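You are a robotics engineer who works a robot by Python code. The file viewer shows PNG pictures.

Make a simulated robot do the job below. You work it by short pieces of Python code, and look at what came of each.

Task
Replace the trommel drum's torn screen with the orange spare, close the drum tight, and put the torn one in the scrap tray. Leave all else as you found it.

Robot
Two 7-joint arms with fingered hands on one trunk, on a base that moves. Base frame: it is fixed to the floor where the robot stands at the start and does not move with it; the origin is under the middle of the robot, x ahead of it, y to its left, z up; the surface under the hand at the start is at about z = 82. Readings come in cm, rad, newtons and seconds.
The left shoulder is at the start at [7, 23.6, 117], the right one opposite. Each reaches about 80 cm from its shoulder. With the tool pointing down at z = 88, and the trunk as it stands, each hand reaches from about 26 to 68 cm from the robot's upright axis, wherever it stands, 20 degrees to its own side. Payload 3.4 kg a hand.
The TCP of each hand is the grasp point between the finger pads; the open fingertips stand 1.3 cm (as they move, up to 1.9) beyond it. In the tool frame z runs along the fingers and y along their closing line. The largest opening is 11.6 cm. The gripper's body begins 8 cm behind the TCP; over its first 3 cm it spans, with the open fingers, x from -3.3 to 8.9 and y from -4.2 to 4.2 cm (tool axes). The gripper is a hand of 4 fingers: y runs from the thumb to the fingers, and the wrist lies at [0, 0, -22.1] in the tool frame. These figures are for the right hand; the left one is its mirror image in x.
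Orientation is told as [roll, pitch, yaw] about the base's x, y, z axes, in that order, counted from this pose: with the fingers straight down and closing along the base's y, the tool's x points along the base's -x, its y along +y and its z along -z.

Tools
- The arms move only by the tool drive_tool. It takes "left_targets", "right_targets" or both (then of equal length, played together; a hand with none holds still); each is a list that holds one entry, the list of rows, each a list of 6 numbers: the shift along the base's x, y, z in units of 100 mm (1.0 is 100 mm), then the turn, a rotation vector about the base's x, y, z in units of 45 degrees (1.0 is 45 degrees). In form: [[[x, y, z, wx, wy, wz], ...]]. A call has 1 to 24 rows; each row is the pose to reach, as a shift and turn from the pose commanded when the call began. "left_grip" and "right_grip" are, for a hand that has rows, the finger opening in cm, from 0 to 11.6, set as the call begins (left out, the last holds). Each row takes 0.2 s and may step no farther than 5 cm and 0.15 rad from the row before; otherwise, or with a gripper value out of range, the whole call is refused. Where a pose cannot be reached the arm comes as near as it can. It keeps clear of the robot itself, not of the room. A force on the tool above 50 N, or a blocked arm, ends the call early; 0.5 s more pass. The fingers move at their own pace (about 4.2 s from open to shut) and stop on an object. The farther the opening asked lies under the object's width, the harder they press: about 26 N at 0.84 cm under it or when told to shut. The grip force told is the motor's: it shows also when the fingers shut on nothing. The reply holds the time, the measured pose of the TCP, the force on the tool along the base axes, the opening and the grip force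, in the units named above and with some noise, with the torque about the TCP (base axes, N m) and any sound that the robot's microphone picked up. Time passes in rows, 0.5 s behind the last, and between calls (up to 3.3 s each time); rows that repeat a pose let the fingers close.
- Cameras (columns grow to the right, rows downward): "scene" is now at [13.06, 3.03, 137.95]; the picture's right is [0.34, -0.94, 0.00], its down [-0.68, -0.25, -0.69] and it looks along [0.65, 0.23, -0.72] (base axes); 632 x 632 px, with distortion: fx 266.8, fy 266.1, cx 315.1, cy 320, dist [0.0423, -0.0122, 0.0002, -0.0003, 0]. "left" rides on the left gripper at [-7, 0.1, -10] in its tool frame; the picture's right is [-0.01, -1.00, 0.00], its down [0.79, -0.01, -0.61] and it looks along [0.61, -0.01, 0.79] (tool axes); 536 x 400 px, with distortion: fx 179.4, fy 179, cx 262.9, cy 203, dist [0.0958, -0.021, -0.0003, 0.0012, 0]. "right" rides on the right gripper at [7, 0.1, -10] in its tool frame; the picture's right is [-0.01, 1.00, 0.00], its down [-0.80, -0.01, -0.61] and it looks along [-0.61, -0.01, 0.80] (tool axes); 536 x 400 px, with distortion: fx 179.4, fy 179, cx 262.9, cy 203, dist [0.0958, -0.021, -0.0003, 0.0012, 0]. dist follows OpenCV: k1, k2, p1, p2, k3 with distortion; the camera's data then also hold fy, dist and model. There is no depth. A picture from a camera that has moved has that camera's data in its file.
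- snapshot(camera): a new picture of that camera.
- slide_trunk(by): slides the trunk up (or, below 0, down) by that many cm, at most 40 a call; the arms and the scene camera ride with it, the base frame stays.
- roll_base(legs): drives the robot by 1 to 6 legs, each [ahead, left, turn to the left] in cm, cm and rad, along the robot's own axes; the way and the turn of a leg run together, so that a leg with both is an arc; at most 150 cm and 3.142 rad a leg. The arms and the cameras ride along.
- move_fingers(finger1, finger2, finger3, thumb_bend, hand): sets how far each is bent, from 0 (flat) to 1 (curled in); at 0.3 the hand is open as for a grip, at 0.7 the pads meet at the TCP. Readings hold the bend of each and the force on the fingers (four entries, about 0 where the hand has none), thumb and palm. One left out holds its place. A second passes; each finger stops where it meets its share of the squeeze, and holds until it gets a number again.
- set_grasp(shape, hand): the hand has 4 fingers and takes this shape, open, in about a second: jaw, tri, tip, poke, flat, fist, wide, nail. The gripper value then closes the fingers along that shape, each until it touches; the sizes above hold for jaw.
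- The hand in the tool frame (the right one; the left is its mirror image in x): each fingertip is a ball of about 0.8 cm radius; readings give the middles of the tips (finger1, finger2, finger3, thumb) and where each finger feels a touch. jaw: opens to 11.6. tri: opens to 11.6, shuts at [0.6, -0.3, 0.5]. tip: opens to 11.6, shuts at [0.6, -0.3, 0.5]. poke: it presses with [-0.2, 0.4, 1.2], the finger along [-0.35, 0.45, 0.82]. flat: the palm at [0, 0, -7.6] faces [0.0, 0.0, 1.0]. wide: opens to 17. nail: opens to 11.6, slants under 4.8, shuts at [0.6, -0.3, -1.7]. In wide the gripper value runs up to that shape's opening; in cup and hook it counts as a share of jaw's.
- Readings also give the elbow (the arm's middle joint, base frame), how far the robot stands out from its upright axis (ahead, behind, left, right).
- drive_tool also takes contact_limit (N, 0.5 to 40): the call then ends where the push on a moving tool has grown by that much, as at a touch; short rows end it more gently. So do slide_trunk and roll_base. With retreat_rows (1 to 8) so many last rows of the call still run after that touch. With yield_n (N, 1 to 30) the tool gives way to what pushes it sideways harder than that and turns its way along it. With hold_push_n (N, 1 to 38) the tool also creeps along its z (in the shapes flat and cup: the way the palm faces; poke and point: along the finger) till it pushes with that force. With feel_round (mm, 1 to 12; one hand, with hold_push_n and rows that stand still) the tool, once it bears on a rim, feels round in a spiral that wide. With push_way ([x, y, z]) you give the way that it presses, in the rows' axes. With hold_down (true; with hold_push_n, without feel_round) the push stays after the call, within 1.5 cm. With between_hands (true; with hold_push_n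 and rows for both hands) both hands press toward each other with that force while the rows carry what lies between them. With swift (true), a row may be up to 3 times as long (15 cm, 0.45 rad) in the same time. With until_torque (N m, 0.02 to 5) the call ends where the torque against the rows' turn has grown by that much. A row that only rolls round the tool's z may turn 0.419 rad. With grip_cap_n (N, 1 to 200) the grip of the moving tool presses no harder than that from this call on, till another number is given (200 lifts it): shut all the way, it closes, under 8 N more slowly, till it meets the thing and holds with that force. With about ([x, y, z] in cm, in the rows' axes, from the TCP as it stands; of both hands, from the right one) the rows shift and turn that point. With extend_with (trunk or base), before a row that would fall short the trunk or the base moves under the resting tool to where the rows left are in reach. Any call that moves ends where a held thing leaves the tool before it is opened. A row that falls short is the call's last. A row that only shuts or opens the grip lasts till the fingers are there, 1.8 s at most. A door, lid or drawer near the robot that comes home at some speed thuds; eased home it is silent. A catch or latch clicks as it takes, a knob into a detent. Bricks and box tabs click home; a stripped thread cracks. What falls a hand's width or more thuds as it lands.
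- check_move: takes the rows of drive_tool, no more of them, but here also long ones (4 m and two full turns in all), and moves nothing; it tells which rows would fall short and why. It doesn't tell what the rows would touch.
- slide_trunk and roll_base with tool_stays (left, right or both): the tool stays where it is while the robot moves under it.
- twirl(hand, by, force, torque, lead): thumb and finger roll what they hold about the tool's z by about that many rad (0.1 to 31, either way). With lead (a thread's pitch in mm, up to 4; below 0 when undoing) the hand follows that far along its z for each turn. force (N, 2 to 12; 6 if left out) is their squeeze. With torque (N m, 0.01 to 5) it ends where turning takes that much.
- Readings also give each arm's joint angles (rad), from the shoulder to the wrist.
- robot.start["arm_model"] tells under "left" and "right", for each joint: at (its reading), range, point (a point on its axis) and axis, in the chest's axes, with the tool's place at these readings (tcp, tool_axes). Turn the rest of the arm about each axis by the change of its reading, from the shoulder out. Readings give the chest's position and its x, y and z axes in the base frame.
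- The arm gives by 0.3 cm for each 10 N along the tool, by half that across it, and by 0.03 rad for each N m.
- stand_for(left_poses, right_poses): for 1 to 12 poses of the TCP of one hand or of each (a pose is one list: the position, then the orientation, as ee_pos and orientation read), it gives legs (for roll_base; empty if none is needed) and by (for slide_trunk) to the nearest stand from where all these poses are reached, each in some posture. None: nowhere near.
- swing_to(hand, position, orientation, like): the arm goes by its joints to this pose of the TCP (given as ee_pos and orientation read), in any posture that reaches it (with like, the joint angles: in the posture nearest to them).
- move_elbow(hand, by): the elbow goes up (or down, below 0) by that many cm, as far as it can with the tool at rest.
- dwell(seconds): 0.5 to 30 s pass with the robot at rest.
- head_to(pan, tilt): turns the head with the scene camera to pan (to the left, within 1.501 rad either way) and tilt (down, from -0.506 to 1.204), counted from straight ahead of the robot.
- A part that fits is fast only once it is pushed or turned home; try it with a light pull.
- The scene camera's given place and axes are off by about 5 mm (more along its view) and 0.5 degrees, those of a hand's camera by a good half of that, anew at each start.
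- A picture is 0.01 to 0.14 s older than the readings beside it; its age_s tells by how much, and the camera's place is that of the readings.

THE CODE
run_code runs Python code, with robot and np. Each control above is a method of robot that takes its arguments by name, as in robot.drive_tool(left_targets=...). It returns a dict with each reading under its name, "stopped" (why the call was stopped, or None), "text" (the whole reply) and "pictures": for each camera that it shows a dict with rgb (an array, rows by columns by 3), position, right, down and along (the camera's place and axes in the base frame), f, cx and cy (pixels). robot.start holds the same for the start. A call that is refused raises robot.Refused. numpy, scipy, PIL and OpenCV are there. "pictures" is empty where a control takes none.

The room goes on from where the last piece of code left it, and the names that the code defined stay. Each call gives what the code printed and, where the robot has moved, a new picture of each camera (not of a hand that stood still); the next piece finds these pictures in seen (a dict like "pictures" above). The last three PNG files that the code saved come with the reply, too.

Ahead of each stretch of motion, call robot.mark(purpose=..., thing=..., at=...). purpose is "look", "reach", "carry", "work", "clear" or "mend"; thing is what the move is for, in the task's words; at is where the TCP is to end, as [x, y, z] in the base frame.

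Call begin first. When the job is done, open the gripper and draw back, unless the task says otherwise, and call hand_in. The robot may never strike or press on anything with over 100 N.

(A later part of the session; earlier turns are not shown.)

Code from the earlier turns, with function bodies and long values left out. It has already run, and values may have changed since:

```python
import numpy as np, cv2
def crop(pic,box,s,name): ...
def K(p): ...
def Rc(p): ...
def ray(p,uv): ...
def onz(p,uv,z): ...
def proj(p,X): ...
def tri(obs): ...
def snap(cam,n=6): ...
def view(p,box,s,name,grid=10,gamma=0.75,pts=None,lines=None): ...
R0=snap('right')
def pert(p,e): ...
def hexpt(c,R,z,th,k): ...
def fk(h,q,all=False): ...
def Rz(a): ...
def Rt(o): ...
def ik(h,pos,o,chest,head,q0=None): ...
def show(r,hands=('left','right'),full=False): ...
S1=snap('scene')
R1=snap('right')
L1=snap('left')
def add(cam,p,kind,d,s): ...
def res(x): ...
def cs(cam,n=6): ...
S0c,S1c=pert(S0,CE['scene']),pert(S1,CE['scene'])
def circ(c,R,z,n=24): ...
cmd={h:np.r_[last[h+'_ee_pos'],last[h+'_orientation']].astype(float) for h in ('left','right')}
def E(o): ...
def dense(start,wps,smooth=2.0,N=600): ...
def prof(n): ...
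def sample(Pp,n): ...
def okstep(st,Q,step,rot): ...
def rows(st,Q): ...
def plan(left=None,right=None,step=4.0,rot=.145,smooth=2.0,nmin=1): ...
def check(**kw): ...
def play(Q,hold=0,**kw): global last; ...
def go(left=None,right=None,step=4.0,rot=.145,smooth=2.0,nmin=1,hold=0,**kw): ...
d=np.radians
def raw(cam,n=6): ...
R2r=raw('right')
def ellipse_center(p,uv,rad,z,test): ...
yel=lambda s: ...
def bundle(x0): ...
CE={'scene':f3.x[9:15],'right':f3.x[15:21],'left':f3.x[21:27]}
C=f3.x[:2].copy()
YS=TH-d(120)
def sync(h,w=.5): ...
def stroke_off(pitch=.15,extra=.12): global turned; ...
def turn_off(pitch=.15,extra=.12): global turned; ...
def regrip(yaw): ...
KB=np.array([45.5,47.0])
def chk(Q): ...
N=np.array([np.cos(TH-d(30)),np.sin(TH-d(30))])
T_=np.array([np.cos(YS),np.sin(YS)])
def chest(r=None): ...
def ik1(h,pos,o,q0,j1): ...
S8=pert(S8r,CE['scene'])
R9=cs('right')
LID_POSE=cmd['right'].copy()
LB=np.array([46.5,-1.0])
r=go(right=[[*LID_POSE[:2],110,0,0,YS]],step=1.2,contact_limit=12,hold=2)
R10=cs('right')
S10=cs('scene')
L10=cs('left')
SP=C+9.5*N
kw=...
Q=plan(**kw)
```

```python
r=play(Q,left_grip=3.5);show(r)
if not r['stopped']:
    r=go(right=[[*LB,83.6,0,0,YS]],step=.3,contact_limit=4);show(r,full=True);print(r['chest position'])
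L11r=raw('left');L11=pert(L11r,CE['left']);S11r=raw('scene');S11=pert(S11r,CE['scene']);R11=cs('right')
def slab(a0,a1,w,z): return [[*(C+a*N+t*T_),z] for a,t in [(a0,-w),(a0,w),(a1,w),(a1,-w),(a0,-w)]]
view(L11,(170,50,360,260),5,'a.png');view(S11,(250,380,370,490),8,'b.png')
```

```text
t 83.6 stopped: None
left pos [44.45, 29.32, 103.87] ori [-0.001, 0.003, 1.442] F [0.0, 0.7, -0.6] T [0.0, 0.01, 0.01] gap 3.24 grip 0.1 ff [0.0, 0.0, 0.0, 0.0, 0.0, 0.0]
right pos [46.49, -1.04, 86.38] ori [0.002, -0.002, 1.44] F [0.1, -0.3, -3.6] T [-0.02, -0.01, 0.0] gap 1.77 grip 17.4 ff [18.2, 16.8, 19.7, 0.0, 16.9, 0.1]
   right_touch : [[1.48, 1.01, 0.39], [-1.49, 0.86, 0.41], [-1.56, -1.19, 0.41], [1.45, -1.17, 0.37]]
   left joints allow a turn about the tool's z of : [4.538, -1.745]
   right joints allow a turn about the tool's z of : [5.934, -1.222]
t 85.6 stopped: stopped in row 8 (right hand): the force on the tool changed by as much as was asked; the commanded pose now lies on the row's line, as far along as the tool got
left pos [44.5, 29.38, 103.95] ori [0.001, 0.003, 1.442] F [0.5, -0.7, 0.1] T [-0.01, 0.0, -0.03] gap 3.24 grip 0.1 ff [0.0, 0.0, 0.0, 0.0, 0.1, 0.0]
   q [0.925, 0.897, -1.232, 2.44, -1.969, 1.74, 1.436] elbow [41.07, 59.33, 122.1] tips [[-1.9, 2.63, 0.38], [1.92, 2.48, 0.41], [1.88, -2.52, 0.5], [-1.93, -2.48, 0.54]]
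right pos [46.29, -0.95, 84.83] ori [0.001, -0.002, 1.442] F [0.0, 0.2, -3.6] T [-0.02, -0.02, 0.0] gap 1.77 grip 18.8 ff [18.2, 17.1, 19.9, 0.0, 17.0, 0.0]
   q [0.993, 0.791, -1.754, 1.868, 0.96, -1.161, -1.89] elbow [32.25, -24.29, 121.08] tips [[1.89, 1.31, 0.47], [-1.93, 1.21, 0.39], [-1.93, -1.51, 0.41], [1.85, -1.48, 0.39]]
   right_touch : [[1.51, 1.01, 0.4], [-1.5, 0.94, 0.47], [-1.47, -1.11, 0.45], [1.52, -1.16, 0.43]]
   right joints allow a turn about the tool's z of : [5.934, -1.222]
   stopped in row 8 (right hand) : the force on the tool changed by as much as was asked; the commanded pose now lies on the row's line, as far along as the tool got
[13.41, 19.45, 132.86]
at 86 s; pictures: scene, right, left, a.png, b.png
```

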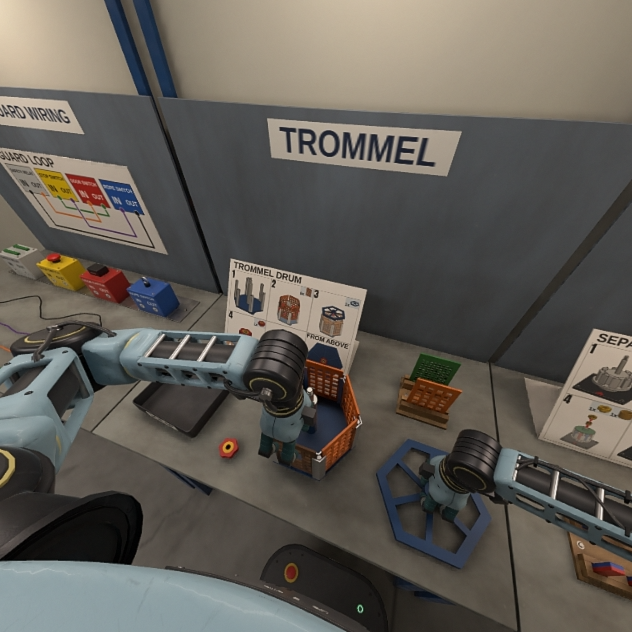

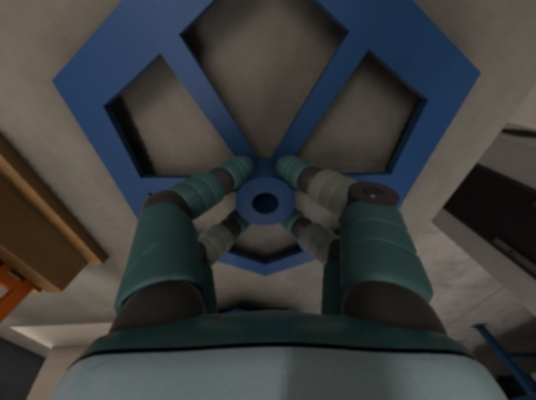

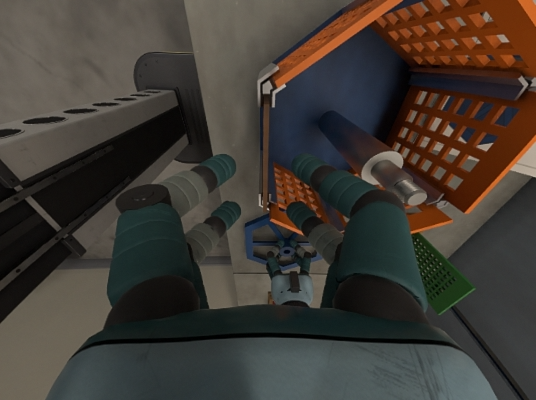

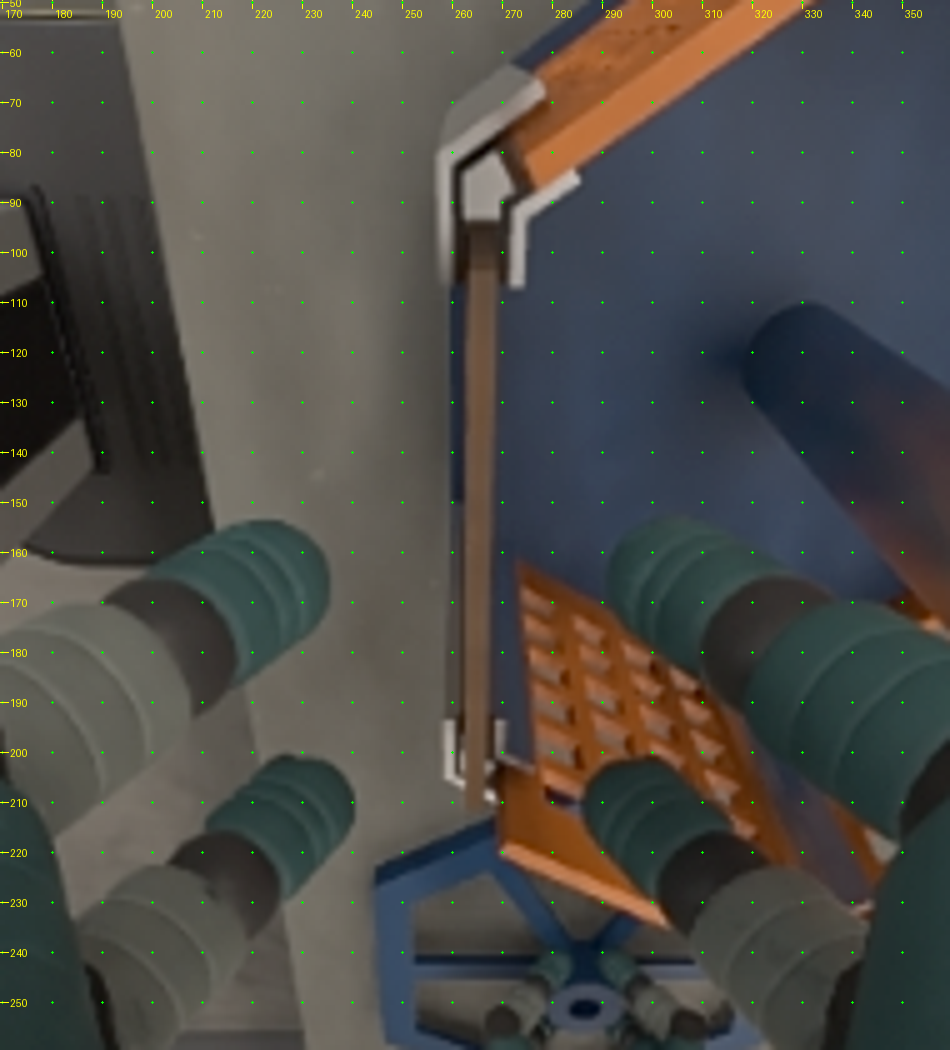

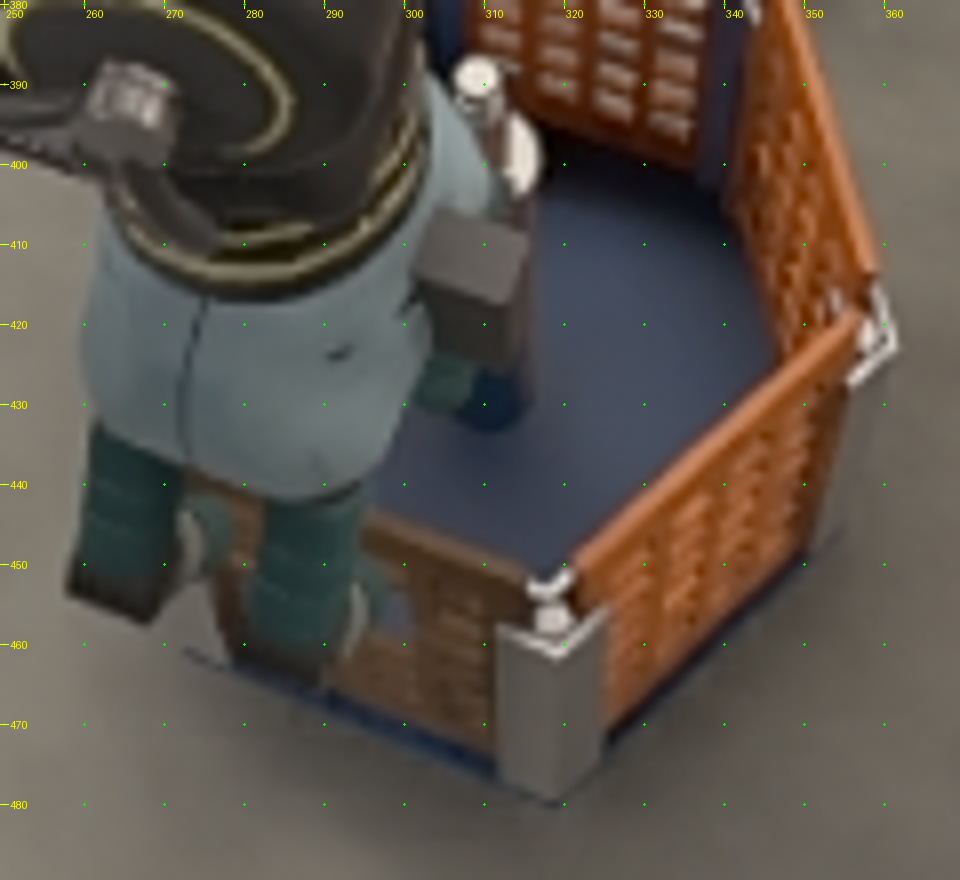

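```python
def loc(X): X=np.array(X);return np.array([(X[:2]-C)@N,(X[:2]-C)@T_,X[2]])
X,e=tri([(L11,(256.7,80)),(S10,(265.3,440.3))]);print('left post outer corner',loc(X),e)
X,e=tri([(L11,(258.3,205.5)),(S10,(319.7,461.8))]);print('right post outer corner',loc(X),e)
X,e=tri([(L11,(266.3,103.5)),(S10,(270.8,434))]);print('torn top left',loc(X),e)
X,e=tri([(L11,(264.8,211.7)),(S10,(316.8,451.3)),(R10,(367,87))]);print('torn top right',loc(X),e)
for z in (97.8,98.1):
  print(z)
  for n,u in {'near outer lip in':(260.3,102),'near inner lip':(271.5,102),'near core end':(266,93.5),'near lip end':(273,107),'far outer lip':(260.7,196),'far inner lip':(268.5,196),'far lip end':(269.5,193.3),'far core':(262,199)}.items(): print(n,loc(onz(L11,u,z)))
for z in (99.7,100): print([loc(onz(L11,u,z)) for u in [(263.2,103.5),(269.1,103.5),(262.7,211.7),(266.9,211.7)]])
view(L11,(245,60,295,120),18,'a.png',grid=5);view(L11,(245,180,295,230),18,'b.png',grid=5)
for z in (84.5,85,85.5): print(z,[onz(S1c,u,z) for u in [(184.5,350.5),(235,372),(189,433),(132.5,400.5)]])
S1c=pert(S1,CE['scene']);L1c=pert(L1,CE['left']);R1c=pert(R1,CE['right'])
view(L1c,(160,0,320,150),6,'c.png')
```

```text
left post outer corner [10.272  5.773 97.921] [array([-1.3, -1.4]), array([ 0.6, -0.3])]
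right post outer corner [10.277 -5.774 97.937] [array([-0.7, -0.3]), array([ 0.3, -0.4])]
torn top left [  9.553   4.676 100.275] [array([-0.7, -0.6]), array([ 0.3, -0.2])]
torn top right [  9.416  -4.88  100.017] [array([ 0.7, -0.7]), array([ 0.4, -0. ]), array([1.3, 0.1])]
97.8
near outer lip in [ 9.925  4.341 97.8  ]
near inner lip [ 9.056  4.343 97.8  ]
near core end [ 9.493  4.885 97.8  ]
near lip end [ 8.925  4.009 97.8  ]
far outer lip [ 9.918 -4.591 97.8  ]
far inner lip [ 9.06  -4.587 97.8  ]
far lip end [ 8.96  -4.227 97.8  ]
far core [ 9.774 -5.001 97.8  ]
98.1
near outer lip in [ 9.922  4.387 98.1  ]
near inner lip [ 9.069  4.389 98.1  ]
near core end [ 9.497  4.921 98.1  ]
near lip end [ 8.941  4.061 98.1  ]
far outer lip [ 9.915 -4.378 98.1  ]
far inner lip [ 9.073 -4.375 98.1  ]
far lip end [ 8.975 -4.021 98.1  ]
far core [ 9.774 -4.78  98.1  ]
[array([ 9.705,  4.549, 99.7  ]), array([ 9.3 ,  4.55, 99.7 ]), array([ 9.696, -5.244, 99.7  ]), array([ 9.26 , -5.242, 99.7  ])]
[array([  9.706,   4.598, 100.   ]), array([  9.309,   4.598, 100.   ]), array([  9.697,  -4.989, 100.   ]), array([  9.27 ,  -4.987, 100.   ])]
84.5 [array([69.724, 73.921, 84.5  ]), array([65.598, 54.611, 84.5  ]), array([46.307, 58.163, 84.5  ]), array([51.098, 78.09 , 84.5  ])]
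85 [array([69.414, 73.537, 85.   ]), array([65.318, 54.367, 85.   ]), array([46.166, 57.893, 85.   ]), array([50.923, 77.676, 85.   ])]
85.5 [array([69.104, 73.154, 85.5  ]), array([65.038, 54.123, 85.5  ]), array([46.026, 57.623, 85.5  ]), array([50.747, 77.263, 85.5  ])]
at 86 s; pictures: a.png, b.png, c.png
```

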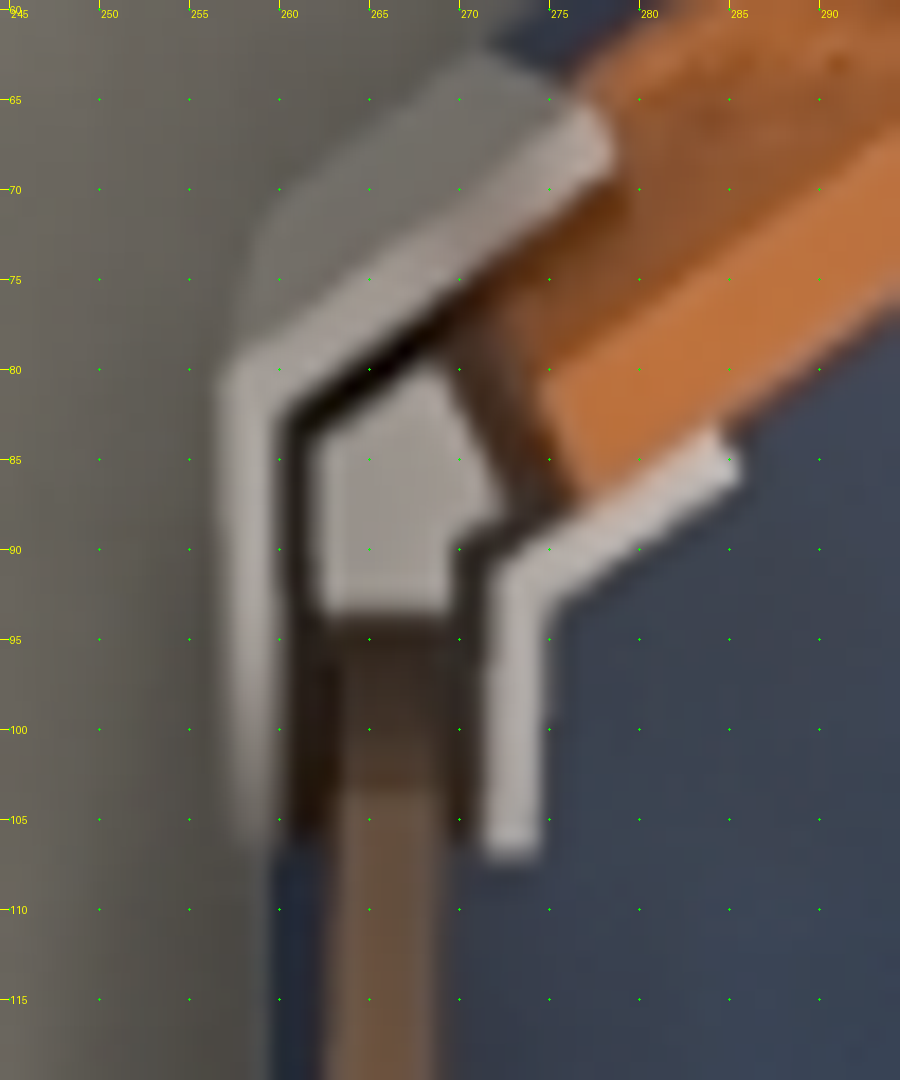

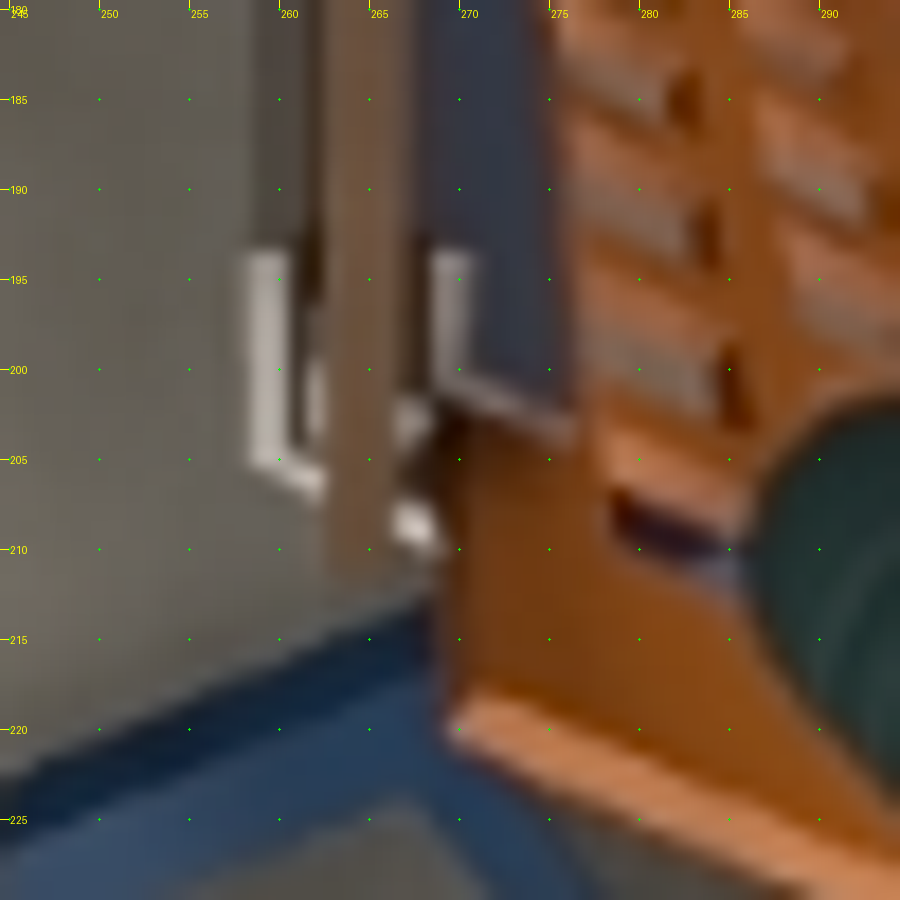

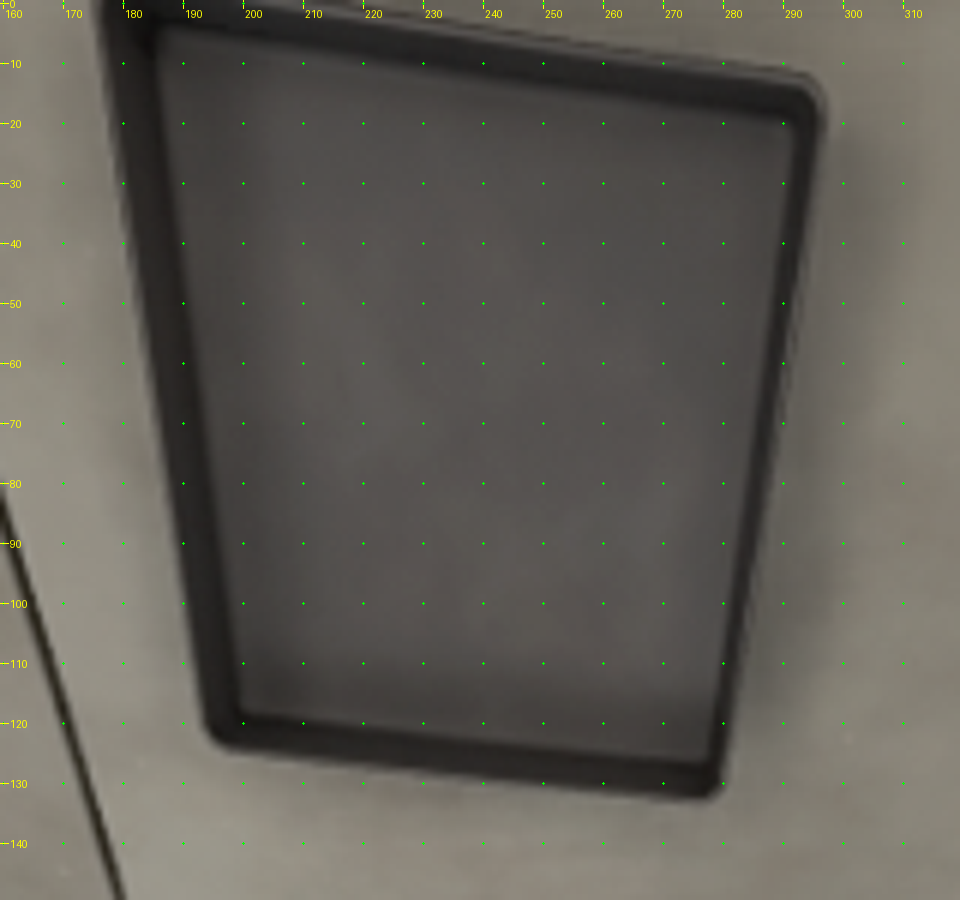

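```python
sync('left',.5)
cmd['right'][:2]=(cmd['right'][:2]+2*LB)/3;cmd['right'][3:]=[0,0,YS]
robot.mark(purpose='reach',thing='torn screen',at=[*SP,99.3])
SP=C+9.49*N-0.1*T_
r=go(left=[[*SP,99.3,0,0,YS]],right=[[*cmd['right'][:2],84.7,0,0,YS]],step=1.3,right_grip=4.2);show(r)
LID_BENCH=cmd['right'].copy();R12=cs('right')
SPARE=np.array([65.38,-0.15]);YP=d(81)
Q=plan(left=[cmd['left']],right=[[*LB,91,0,0,YS],[54,-0.7,102.5,0,0,YP],[*SPARE,102.5,0,0,YP]]);t=chk(Q);print(t,Q['right'][:,:3])
if 'every row' in t and not r['stopped']:
    r=play(Q,left_grip=0,grip_cap_n=26);show(r,full=True)
R13r=raw('right');R13=pert(R13r,CE['right']);L13=cs('left');S13=cs('scene')
view(R13,(170,60,360,260),5,'a.png');view(L13,(170,60,360,260),5,'b.png')
```

```text
t 87.2 stopped: None
left pos [44.48, 29.39, 99.45] ori [0.001, 0.001, 1.442] F [1.1, -1.0, 0.2] T [0.01, 0.01, -0.04] gap 3.24 grip 0.0 ff [0.0, 0.0, 0.0, 0.0, 0.0, 0.0]
right pos [46.45, -1.01, 84.73] ori [0.001, -0.002, 1.442] F [0.0, 0.3, 0.1] T [-0.01, 0.01, 0.04] gap 4.33 grip 0.0 ff [0.0, 0.0, 0.1, 0.0, 0.1, 0.1]
   left joints allow a turn about the tool's z of : [4.538, -1.92]
   right joints allow a turn about the tool's z of : [5.934, -1.222]
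every row is in reach [[ 46.455  -0.988  86.547]
 [ 46.747  -0.986  90.168]
 [ 48.141  -0.934  93.454]
 [ 50.126  -0.855  96.56 ]
 [ 52.162  -0.773  99.626]
 [ 54.599  -0.668 101.95 ]
 [ 58.002  -0.507 102.486]
 [ 61.687  -0.328 102.5  ]
 [ 64.149  -0.209 102.5  ]
 [ 65.38   -0.15  102.5  ]]
t 89.7 stopped: None
left pos [44.6, 29.22, 99.37] ori [-0.001, 0.003, 1.442] F [3.8, -0.8, 0.0] T [-0.03, -0.02, 0.03] gap 0.0 grip 25.7 ff [23.9, 22.5, 24.9, 0.0, 24.7, 0.0]
   q [0.846, 0.895, -1.318, 2.377, -2.117, 1.649, 1.4] elbow [40.37, 59.55, 120.38] tips [[-1.84, 0.75, 0.41], [1.89, 0.71, 0.34], [2.02, -0.51, 0.48], [-1.93, -0.62, 0.44]]
right pos [65.43, -0.13, 102.67] ori [0.003, 0.0, 1.412] F [0.6, -0.3, 0.5] T [0.03, 0.0, 0.01] gap 4.34 grip 0.1 ff [0.0, 0.1, 0.1, 0.0, 0.0, 0.1]
   q [1.358, 0.485, -1.501, 1.34, 1.393, -1.497, -2.255] elbow [40.52, -17.92, 127.69] tips [[1.84, 2.87, 0.44], [-1.96, 2.92, 0.45], [-1.9, -2.91, 0.52], [1.93, -2.91, 0.41]]
   left_touch : [[-1.91, 0.2, 0.36], [1.92, 0.2, 0.4], [1.92, -0.24, 0.49], [-1.88, -0.27, 0.41]]
   left joints allow a turn about the tool's z of : [4.538, -1.92]
   right joints allow a turn about the tool's z of : [5.76, -0.698]
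at 90 s; pictures: scene, right, left, a.png, b.png
```

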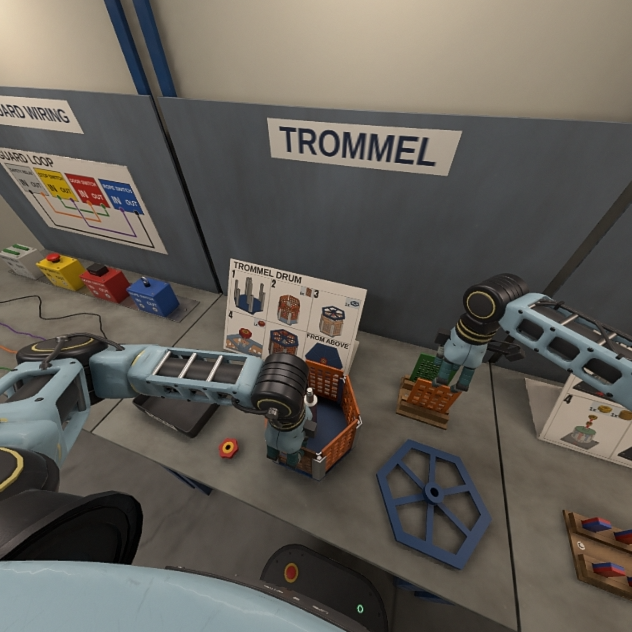

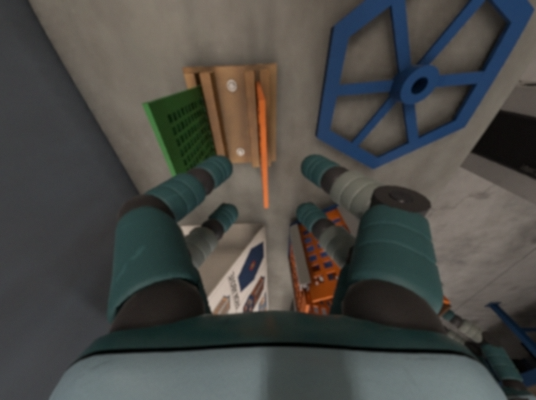

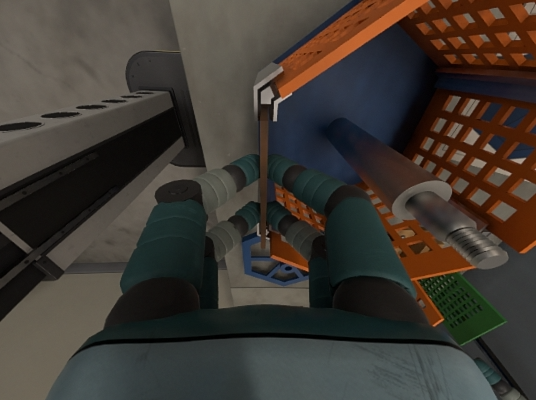

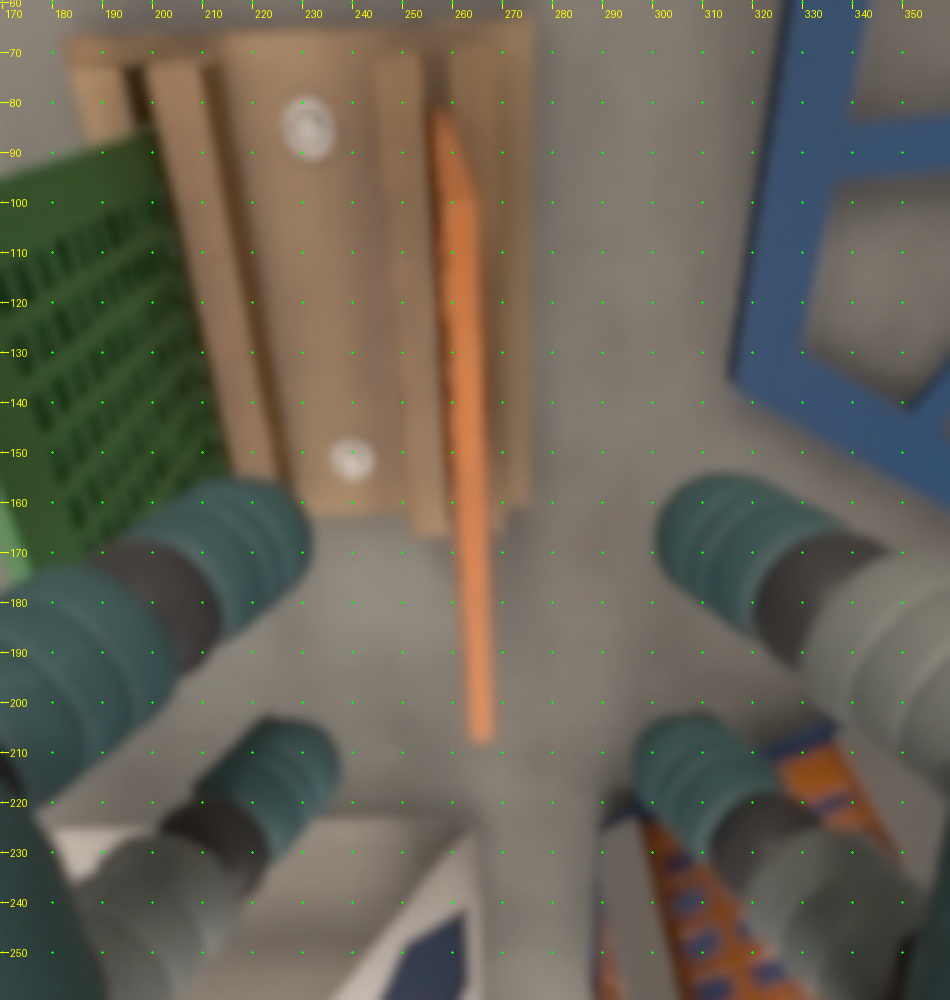

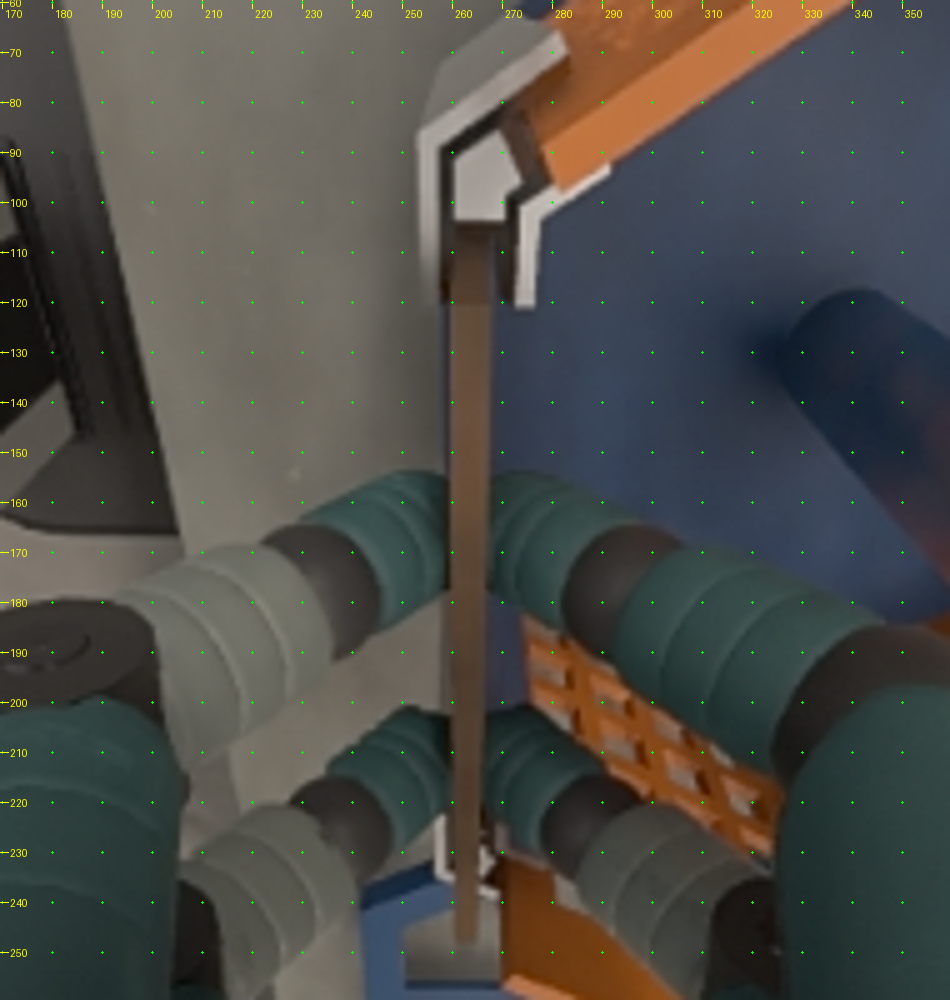

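```python
TRAY=np.array([58.0,65.8]);YT=d(77.7)
robot.mark(purpose='carry',thing='torn screen',at=[53,67,89])
xy=cmd['left'][:2]-0.12*N
r=go(left=[[*xy,99.8,0,0,YS],[*xy,116.5,0,0,YS]],step=1.5,smooth=0,contact_limit=15);show(r,['left'],True)
L14r=raw('left');L14=pert(L14r,CE['left']);S14=cs('scene');R14=cs('right')
R2c=pert(R2r,CE['right']);R0c=pert(R0,CE['right'])
A1,e=tri([(R13,(261.7,100)),(R2c,(80,45)),(R0c,(229.3,303.7)),(S8,(462.2,391))]);print(A1,e)
A2,e=tri([(R13,(265.8,208)),(R2c,(133.3,154)),(R0c,(279.5,306)),(S8,(417.7,378)),(R1c,(222.7,210))]);print(A2,e)
B1,e=tri([(R13,(258.8,81)),(R2c,(145,51.7)),(S8,(444.7,413.5))]);print(B1,e)
B2,e=tri([(R2c,(169.5,128)),(S8,(406.5,401.5)),(R0c,(274.5,255.3))]);print(B2,e)
print(np.degrees(np.arctan2(*(A2-A1)[1::-1])),np.linalg.norm(A2-A1),(A1+A2)/2)
print([onz(R13,u,98.05) for u in [(261.7,100),(265.8,208)]],onz(R13,(257.5,81),86.2))
view(L14,(200,40,330,260),5,'a.png');view(S14,(240,350,370,490),7,'b.png');view(R13,(235,65,290,130),14,'c.png',grid=5)
```

```text
t 97.1 stopped: None
left pos [44.75, 29.23, 116.53] ori [-0.001, 0.003, 1.442] F [-0.6, 0.2, -0.3] T [-0.04, -0.04, 0.0] gap 0.0 grip 26.5 ff [24.8, 24.3, 24.7, 0.1, 24.5, 0.1]
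   q [1.424, 0.881, -1.196, 2.442, -1.433, 1.808, 1.557] elbow [44.7, 59.1, 131.1] tips [[-1.84, 0.75, 0.41], [1.89, 0.71, 0.34], [2.02, -0.51, 0.48], [-1.93, -0.62, 0.44]]
   left_touch : [[-1.84, 0.21, 0.41], [1.93, 0.17, 0.39], [1.89, -0.22, 0.49], [-1.86, -0.24, 0.28]]
   left joints allow a turn about the tool's z of : [4.538, -1.396]
[64.663 -4.995 98.161] [array([0.8, 0.4]), array([-1.2,  0.5]), array([-0. , -0.6]), array([ 0.2, -0. ])]
[66.052  4.637 98.007] [array([-0.6,  1.2]), array([-0.2,  0.9]), array([-0.4, -0.6]), array([ 0. , -0.2]), array([-0.4, -0.6])]
[65.082 -5.19  85.91 ] [array([-0. ,  0.8]), array([ 0. , -1.1]), array([-0.1, -0.2])]
[66.193  4.444 86.293] [array([ 0.8, -0.6]), array([ 0.1, -0.6]), array([ 0.3, -0. ])]
81.79378187516943 9.73285125244389 [65.358 -0.179 98.084]
[array([64.716, -5.013, 98.05 ]), array([65.96 ,  4.461, 98.05 ])] [65.211 -5.308 86.2  ]
at 97 s; pictures: scene, left, a.png, b.png, c.png
```

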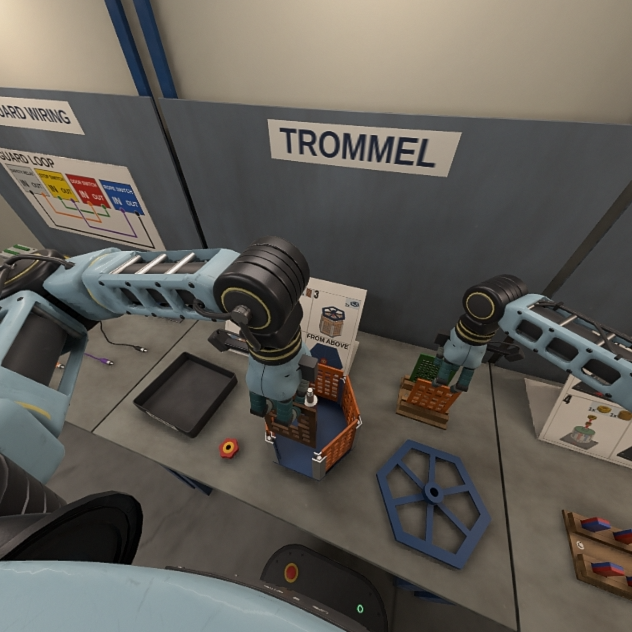

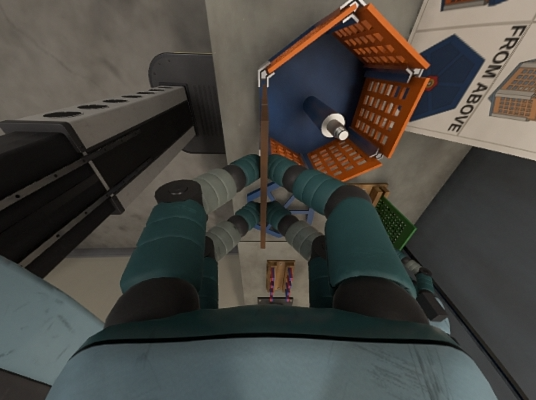

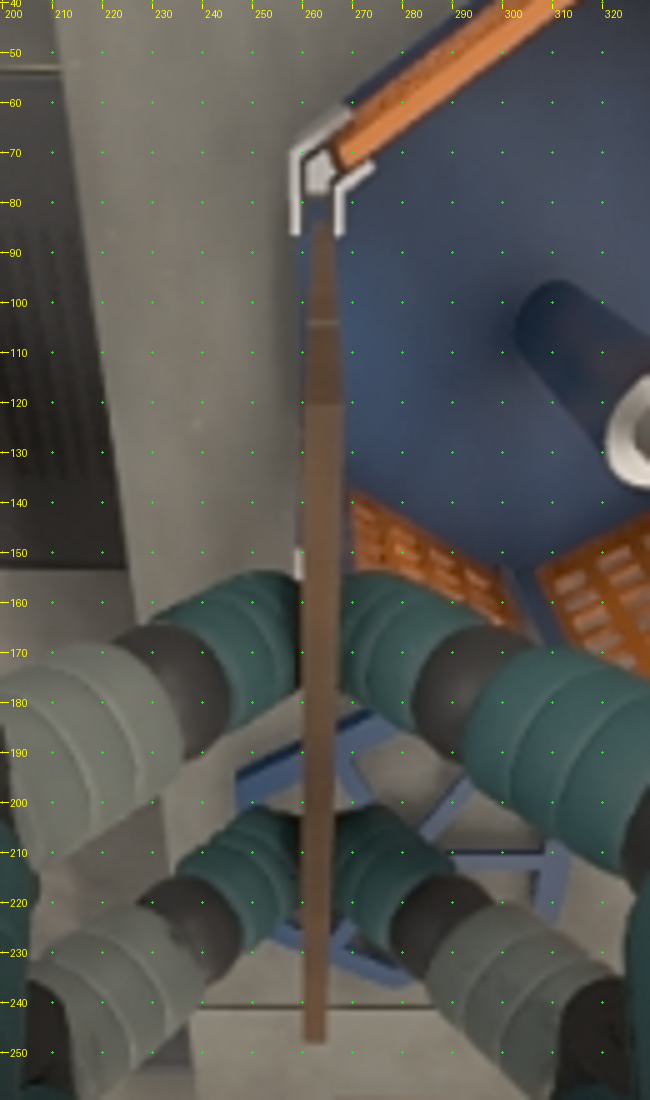

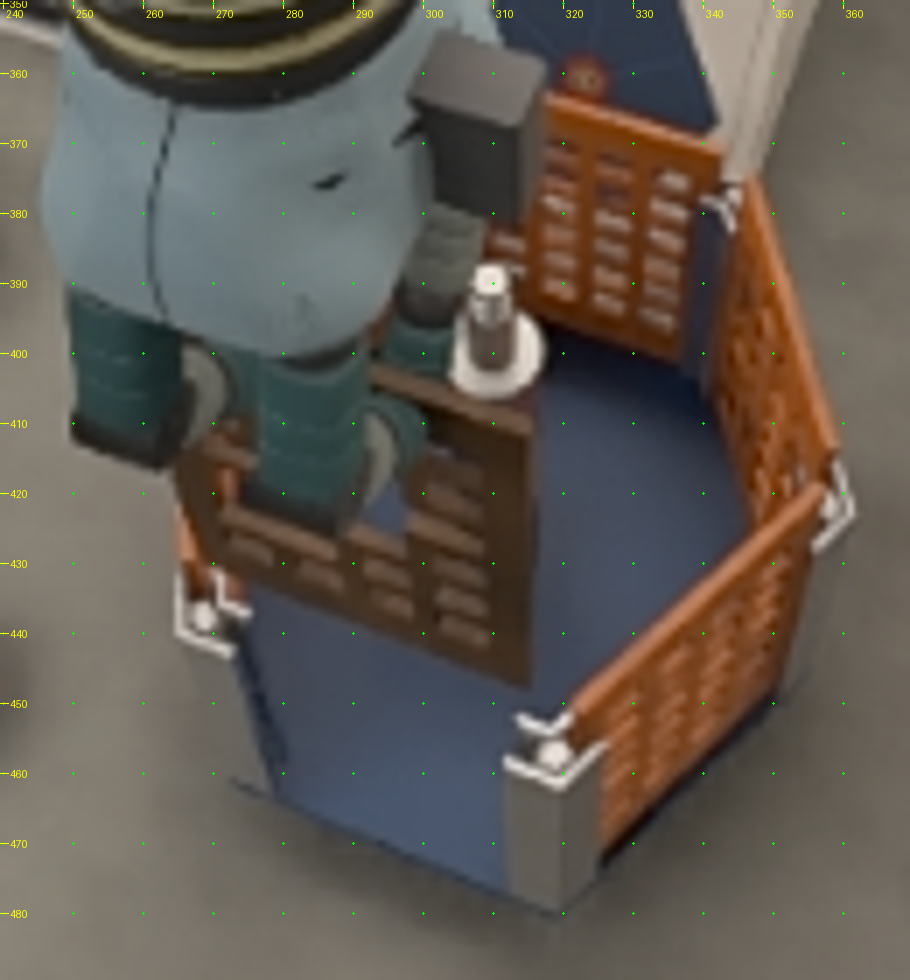

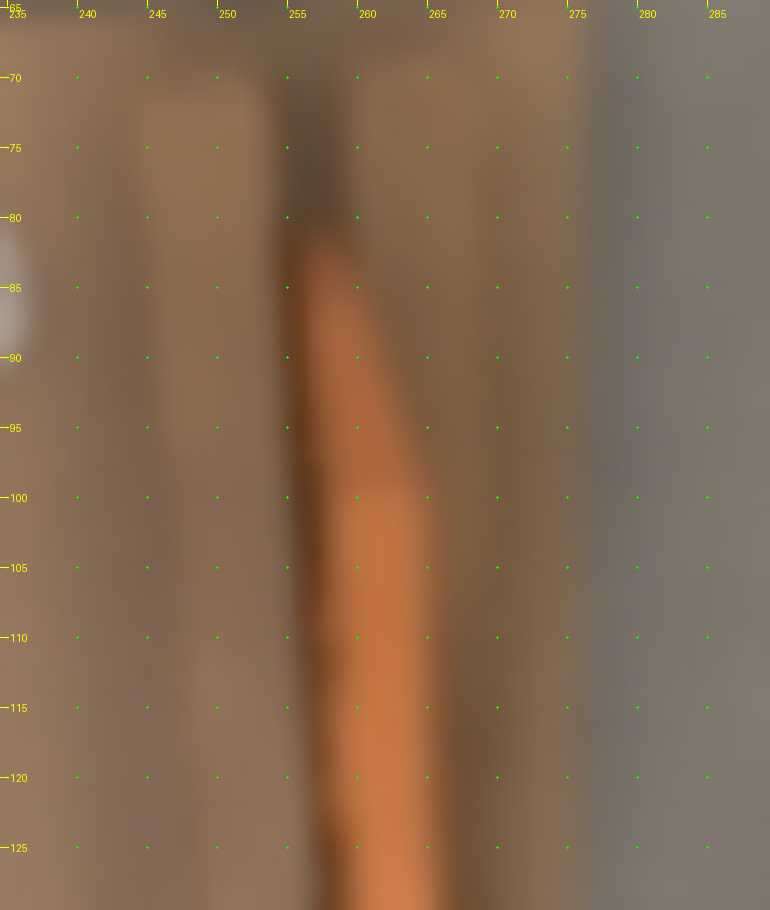

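```python
sync('right',.5)
U=np.array([np.cos(YT-np.pi/2),np.sin(YT-np.pi/2)]);PH=d(-65)
TP=TRAY-5.4*U
GS=np.array([65.35,-0.22])-0.42*N
Q=plan(left=[[46.5,35,117,0,0,YS],[51,46,116.5,d(-3),0,YS],[54,60,108,d(-28),0,YT],[*TP,95,d(-60),0,YT],[*TP,89.6,PH,0,YT]],right=[[*GS,100.5,0,0,YS],[*GS,97.3,0,0,YS]])
for q in Q['left']: print(q, q[:3]+14.55*Rt(q[3:])[:,2])
t=chk(Q);print(t)
```

```text
[ 45.243  31.013 116.658  -0.      0.      1.443] [ 45.244  31.013 102.108]
[ 46.471  34.724 116.895  -0.003   0.      1.443] [ 46.513  34.718 102.345]
[ 47.882  38.373 116.843  -0.016   0.      1.443] [ 48.116  38.343 102.295]
[ 49.361  41.999 116.677  -0.034   0.      1.443] [ 49.846  41.937 102.135]
[ 50.725  45.574 116.23   -0.064   0.      1.44 ] [ 51.647  45.453 101.71 ]
[ 51.627  48.954 114.69   -0.145   0.      1.425] [ 53.71   48.647 100.293]
[ 52.34   52.253 112.703  -0.247   0.      1.404] [55.852 51.663 98.596]
[ 53.046  55.549 110.701  -0.35    0.      1.384] [57.948 54.621 97.033]
[ 53.678  58.722 108.622  -0.455   0.      1.365] [59.935 57.414 95.551]
[ 53.781  61.017 105.996  -0.574   0.      1.357] [61.506 59.336 93.781]
[ 53.507  62.684 102.979  -0.704   0.      1.356] [62.713 60.677 91.892]
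[53.209 64.311 99.937 -0.835  0.     1.356] [63.748 62.013 90.172]
[52.918 65.893 96.871 -0.964  0.     1.356] [64.596 63.346 88.573]
[52.744 66.839 93.461 -1.066  0.     1.356] [65.191 64.125 86.43 ]
[52.725 66.944 90.904 -1.113  0.     1.356] [65.478 64.164 84.474]
[52.724 66.95  89.6   -1.134  0.     1.356] [65.608 64.141 83.451]
left hand would fall short: row 15, 16 (row 15: joint 2, 3 at its end (1 is at the shoulder); short by 1.6 cm and 0.035 rad; another posture of the arm reaches the last pose; with extend_with the robot looks for a place from which the rows are in reach)
at 97 s; pictures: scene
```

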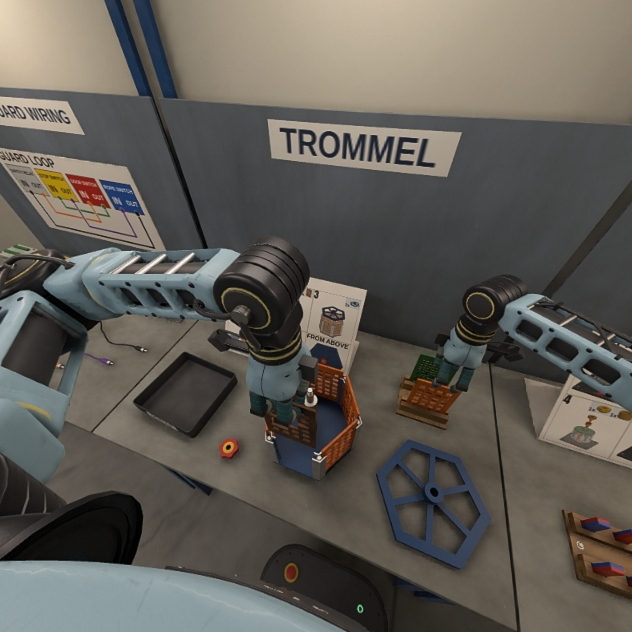

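```python
def traypath(yaw,var,off=0):
    U=np.array([np.cos(yaw-np.pi/2),np.sin(yaw-np.pi/2)]);TP=TRAY-5.4*U+np.array([0,off])
    if var==0: W=[[46.5,35,117,0,0,YS],[51,46,116.5,d(-3),0,YS],[54,60,108,d(-28),0,yaw],[*TP,95,d(-60),0,yaw]]
    if var==1: W=[[46.5,35,117,0,0,YS],[52,46,116.5,d(-3),0,YS],[57,54,107,d(-35),0,yaw],[56,60,96,d(-62),0,yaw],[*TP,91,PH,0,yaw]]
    if var==2: W=[[46.5,35,117,0,0,YS],[51,46,116.5,d(-3),0,YS],[58,60,106,d(-15),0,yaw],[57,64,96,d(-45),0,yaw],[*TP,91,PH,0,yaw]]
    return W,TP,U
for yaw in (77.7,88,100):
  for var in (0,1,2):
    for off in (0,-2):
      W,TP,U=traypath(d(yaw),var,off)
      print(yaw,var,off,chk(plan(left=W+[[*TP,88.4,PH,0,d(yaw)],[*(TP-2.5*U),89.4,PH,0,d(yaw)]],smooth=.5))[:130])
```

```text
77.7 0 0 left hand would fall short: row 15, 16, 17 (row 15: joint 2, 3 at its end (1 is at the shoulder); short by 2.8 cm and 0.035 rad; a
77.7 0 -2 every row is in reach
77.7 1 0 every row is in reach
77.7 1 -2 every row is in reach
77.7 2 0 every row is in reach
77.7 2 -2 every row is in reach
88 0 0 every row is in reach
88 0 -2 left hand would fall short: row 14, 15, 16, 17 (row 14: joint 3 at its end (1 is at the shoulder); short by 2.4 cm and 0.07 rad; a
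88 1 0 left hand would fall short: row 13, 14, 15, 16, 17, 18 (row 13: joint 3, 5 at its end (1 is at the shoulder); short by 2.2 cm and 
88 1 -2 left hand would fall short: row 13, 14, 15, 16, 17, 18 (row 13: joint 3, 5 at its end (1 is at the shoulder); short by 1.2 cm and 
88 2 0 left hand would fall short: row 15, 16, 17, 18, 19 (row 15: joint 3, 5 at its end (1 is at the shoulder); short by 0.6 cm and 0.03
88 2 -2 left hand would fall short: row 15, 16, 17, 18, 19 (row 15: joint 3, 5 at its end (1 is at the shoulder); short by 0.8 cm and 0.03
100 0 0 left hand would fall short: row 14, 15, 16, 17 (row 14: joint 2, 3, 5 at its end (1 is at the shoulder); short by 3.5 cm and 0.105
100 0 -2 left hand would fall short: row 13, 14, 15, 16, 17 (row 13: joint 2, 3, 5 at its end (1 is at the shoulder); short by 1.1 cm and 0
100 1 0 left hand would fall short: row 12, 13, 14, 15, 16, 17, 18 (row 12: joint 3, 5 at its end (1 is at the shoulder); short by 1.0 cm 
100 1 -2 left hand would fall short: row 12, 13, 14, 15, 16, 17, 18 (row 12: joint 5 at its end (1 is at the shoulder); short by 2.0 cm and
100 2 0 left hand would fall short: row 15, 16, 17, 18, 19 (row 15: joint 3, 5 at its end (1 is at the shoulder); short by 2.4 cm and 0.12
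100 2 -2 left hand would fall short: row 15, 16, 17, 18, 19 (row 15: joint 3, 5 at its end (1 is at the shoulder); short by 2.4 cm and 0.12
at 97 s; pictures: scene
```

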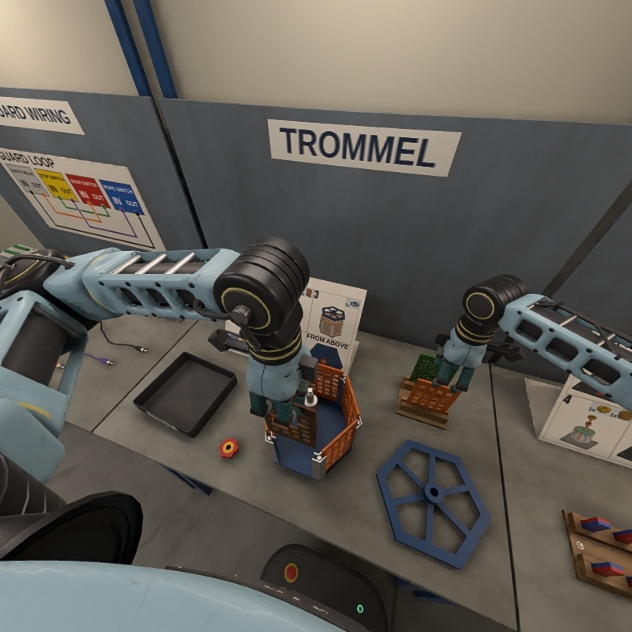

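```python
for yaw in (77.7,70,62):
  for var in (0,1,2):
    for off in (0,-1.5):
      W,TP,U=traypath(d(yaw),var,off)
      Q=plan(left=W+[[*TP,89.6,PH,0,d(yaw)]])
      back=[[*TP,88.4,PH,0,d(yaw)],[*(TP-2.5*U),89.4,PH,0,d(yaw)],[*(TP-2.5*U),94,d(-45),0,d(yaw)],[48,58,102,d(-20),0,YS],[47,50,106,0,0,YS]]
      print(yaw,var,off,len(Q['left']),chk({'left':np.vstack([Q['left'],back])})[:130])
```

```text
77.7 0 0 16 left hand would fall short: row 15, 16, 17, 18, 21 (row 15: joint 2, 3 at its end (1 is at the shoulder); short by 1.6 cm and 0.03
77.7 0 -1.5 16 every row is in reach
77.7 1 0 17 every row is in reach
77.7 1 -1.5 17 every row is in reach
77.7 2 0 18 every row is in reach
77.7 2 -1.5 18 every row is in reach
70 0 0 16 left hand would fall short: row 16, 17, 18 (row 16: joint 2, 3 at its end (1 is at the shoulder); short by 1.1 cm and 0.017 rad; a
70 0 -1.5 16 left hand would fall short: row 15, 16, 17, 18 (row 15: joint 2, 3 at its end (1 is at the shoulder); short by 0.7 cm and 0.017 ra
70 1 0 17 every row is in reach
70 1 -1.5 17 every row is in reach
70 2 0 18 left hand would fall short: row 18, 19, 20 (row 18: joint 2, 3 at its end (1 is at the shoulder); short by 1.2 cm and 0.017 rad; a
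70 2 -1.5 18 left hand would fall short: row 17, 18, 19, 20 (row 17: joint 2, 3 at its end (1 is at the shoulder); short by 1.1 cm and 0.035 ra
62 0 0 16 every row is in reach
62 0 -1.5 16 left hand would fall short: row 17 (row 17: joint 2, 3 at its end (1 is at the shoulder); short by 1.0 cm and 0.0 rad; another pos
62 1 0 18 every row is in reach
62 1 -1.5 18 left hand would fall short: row 19 (row 19: joint 2, 3 at its end (1 is at the shoulder); short by 1.1 cm and 0.0 rad; another pos
62 2 0 18 every row is in reach
62 2 -1.5 18 every row is in reach
at 97 s; pictures: scene
```

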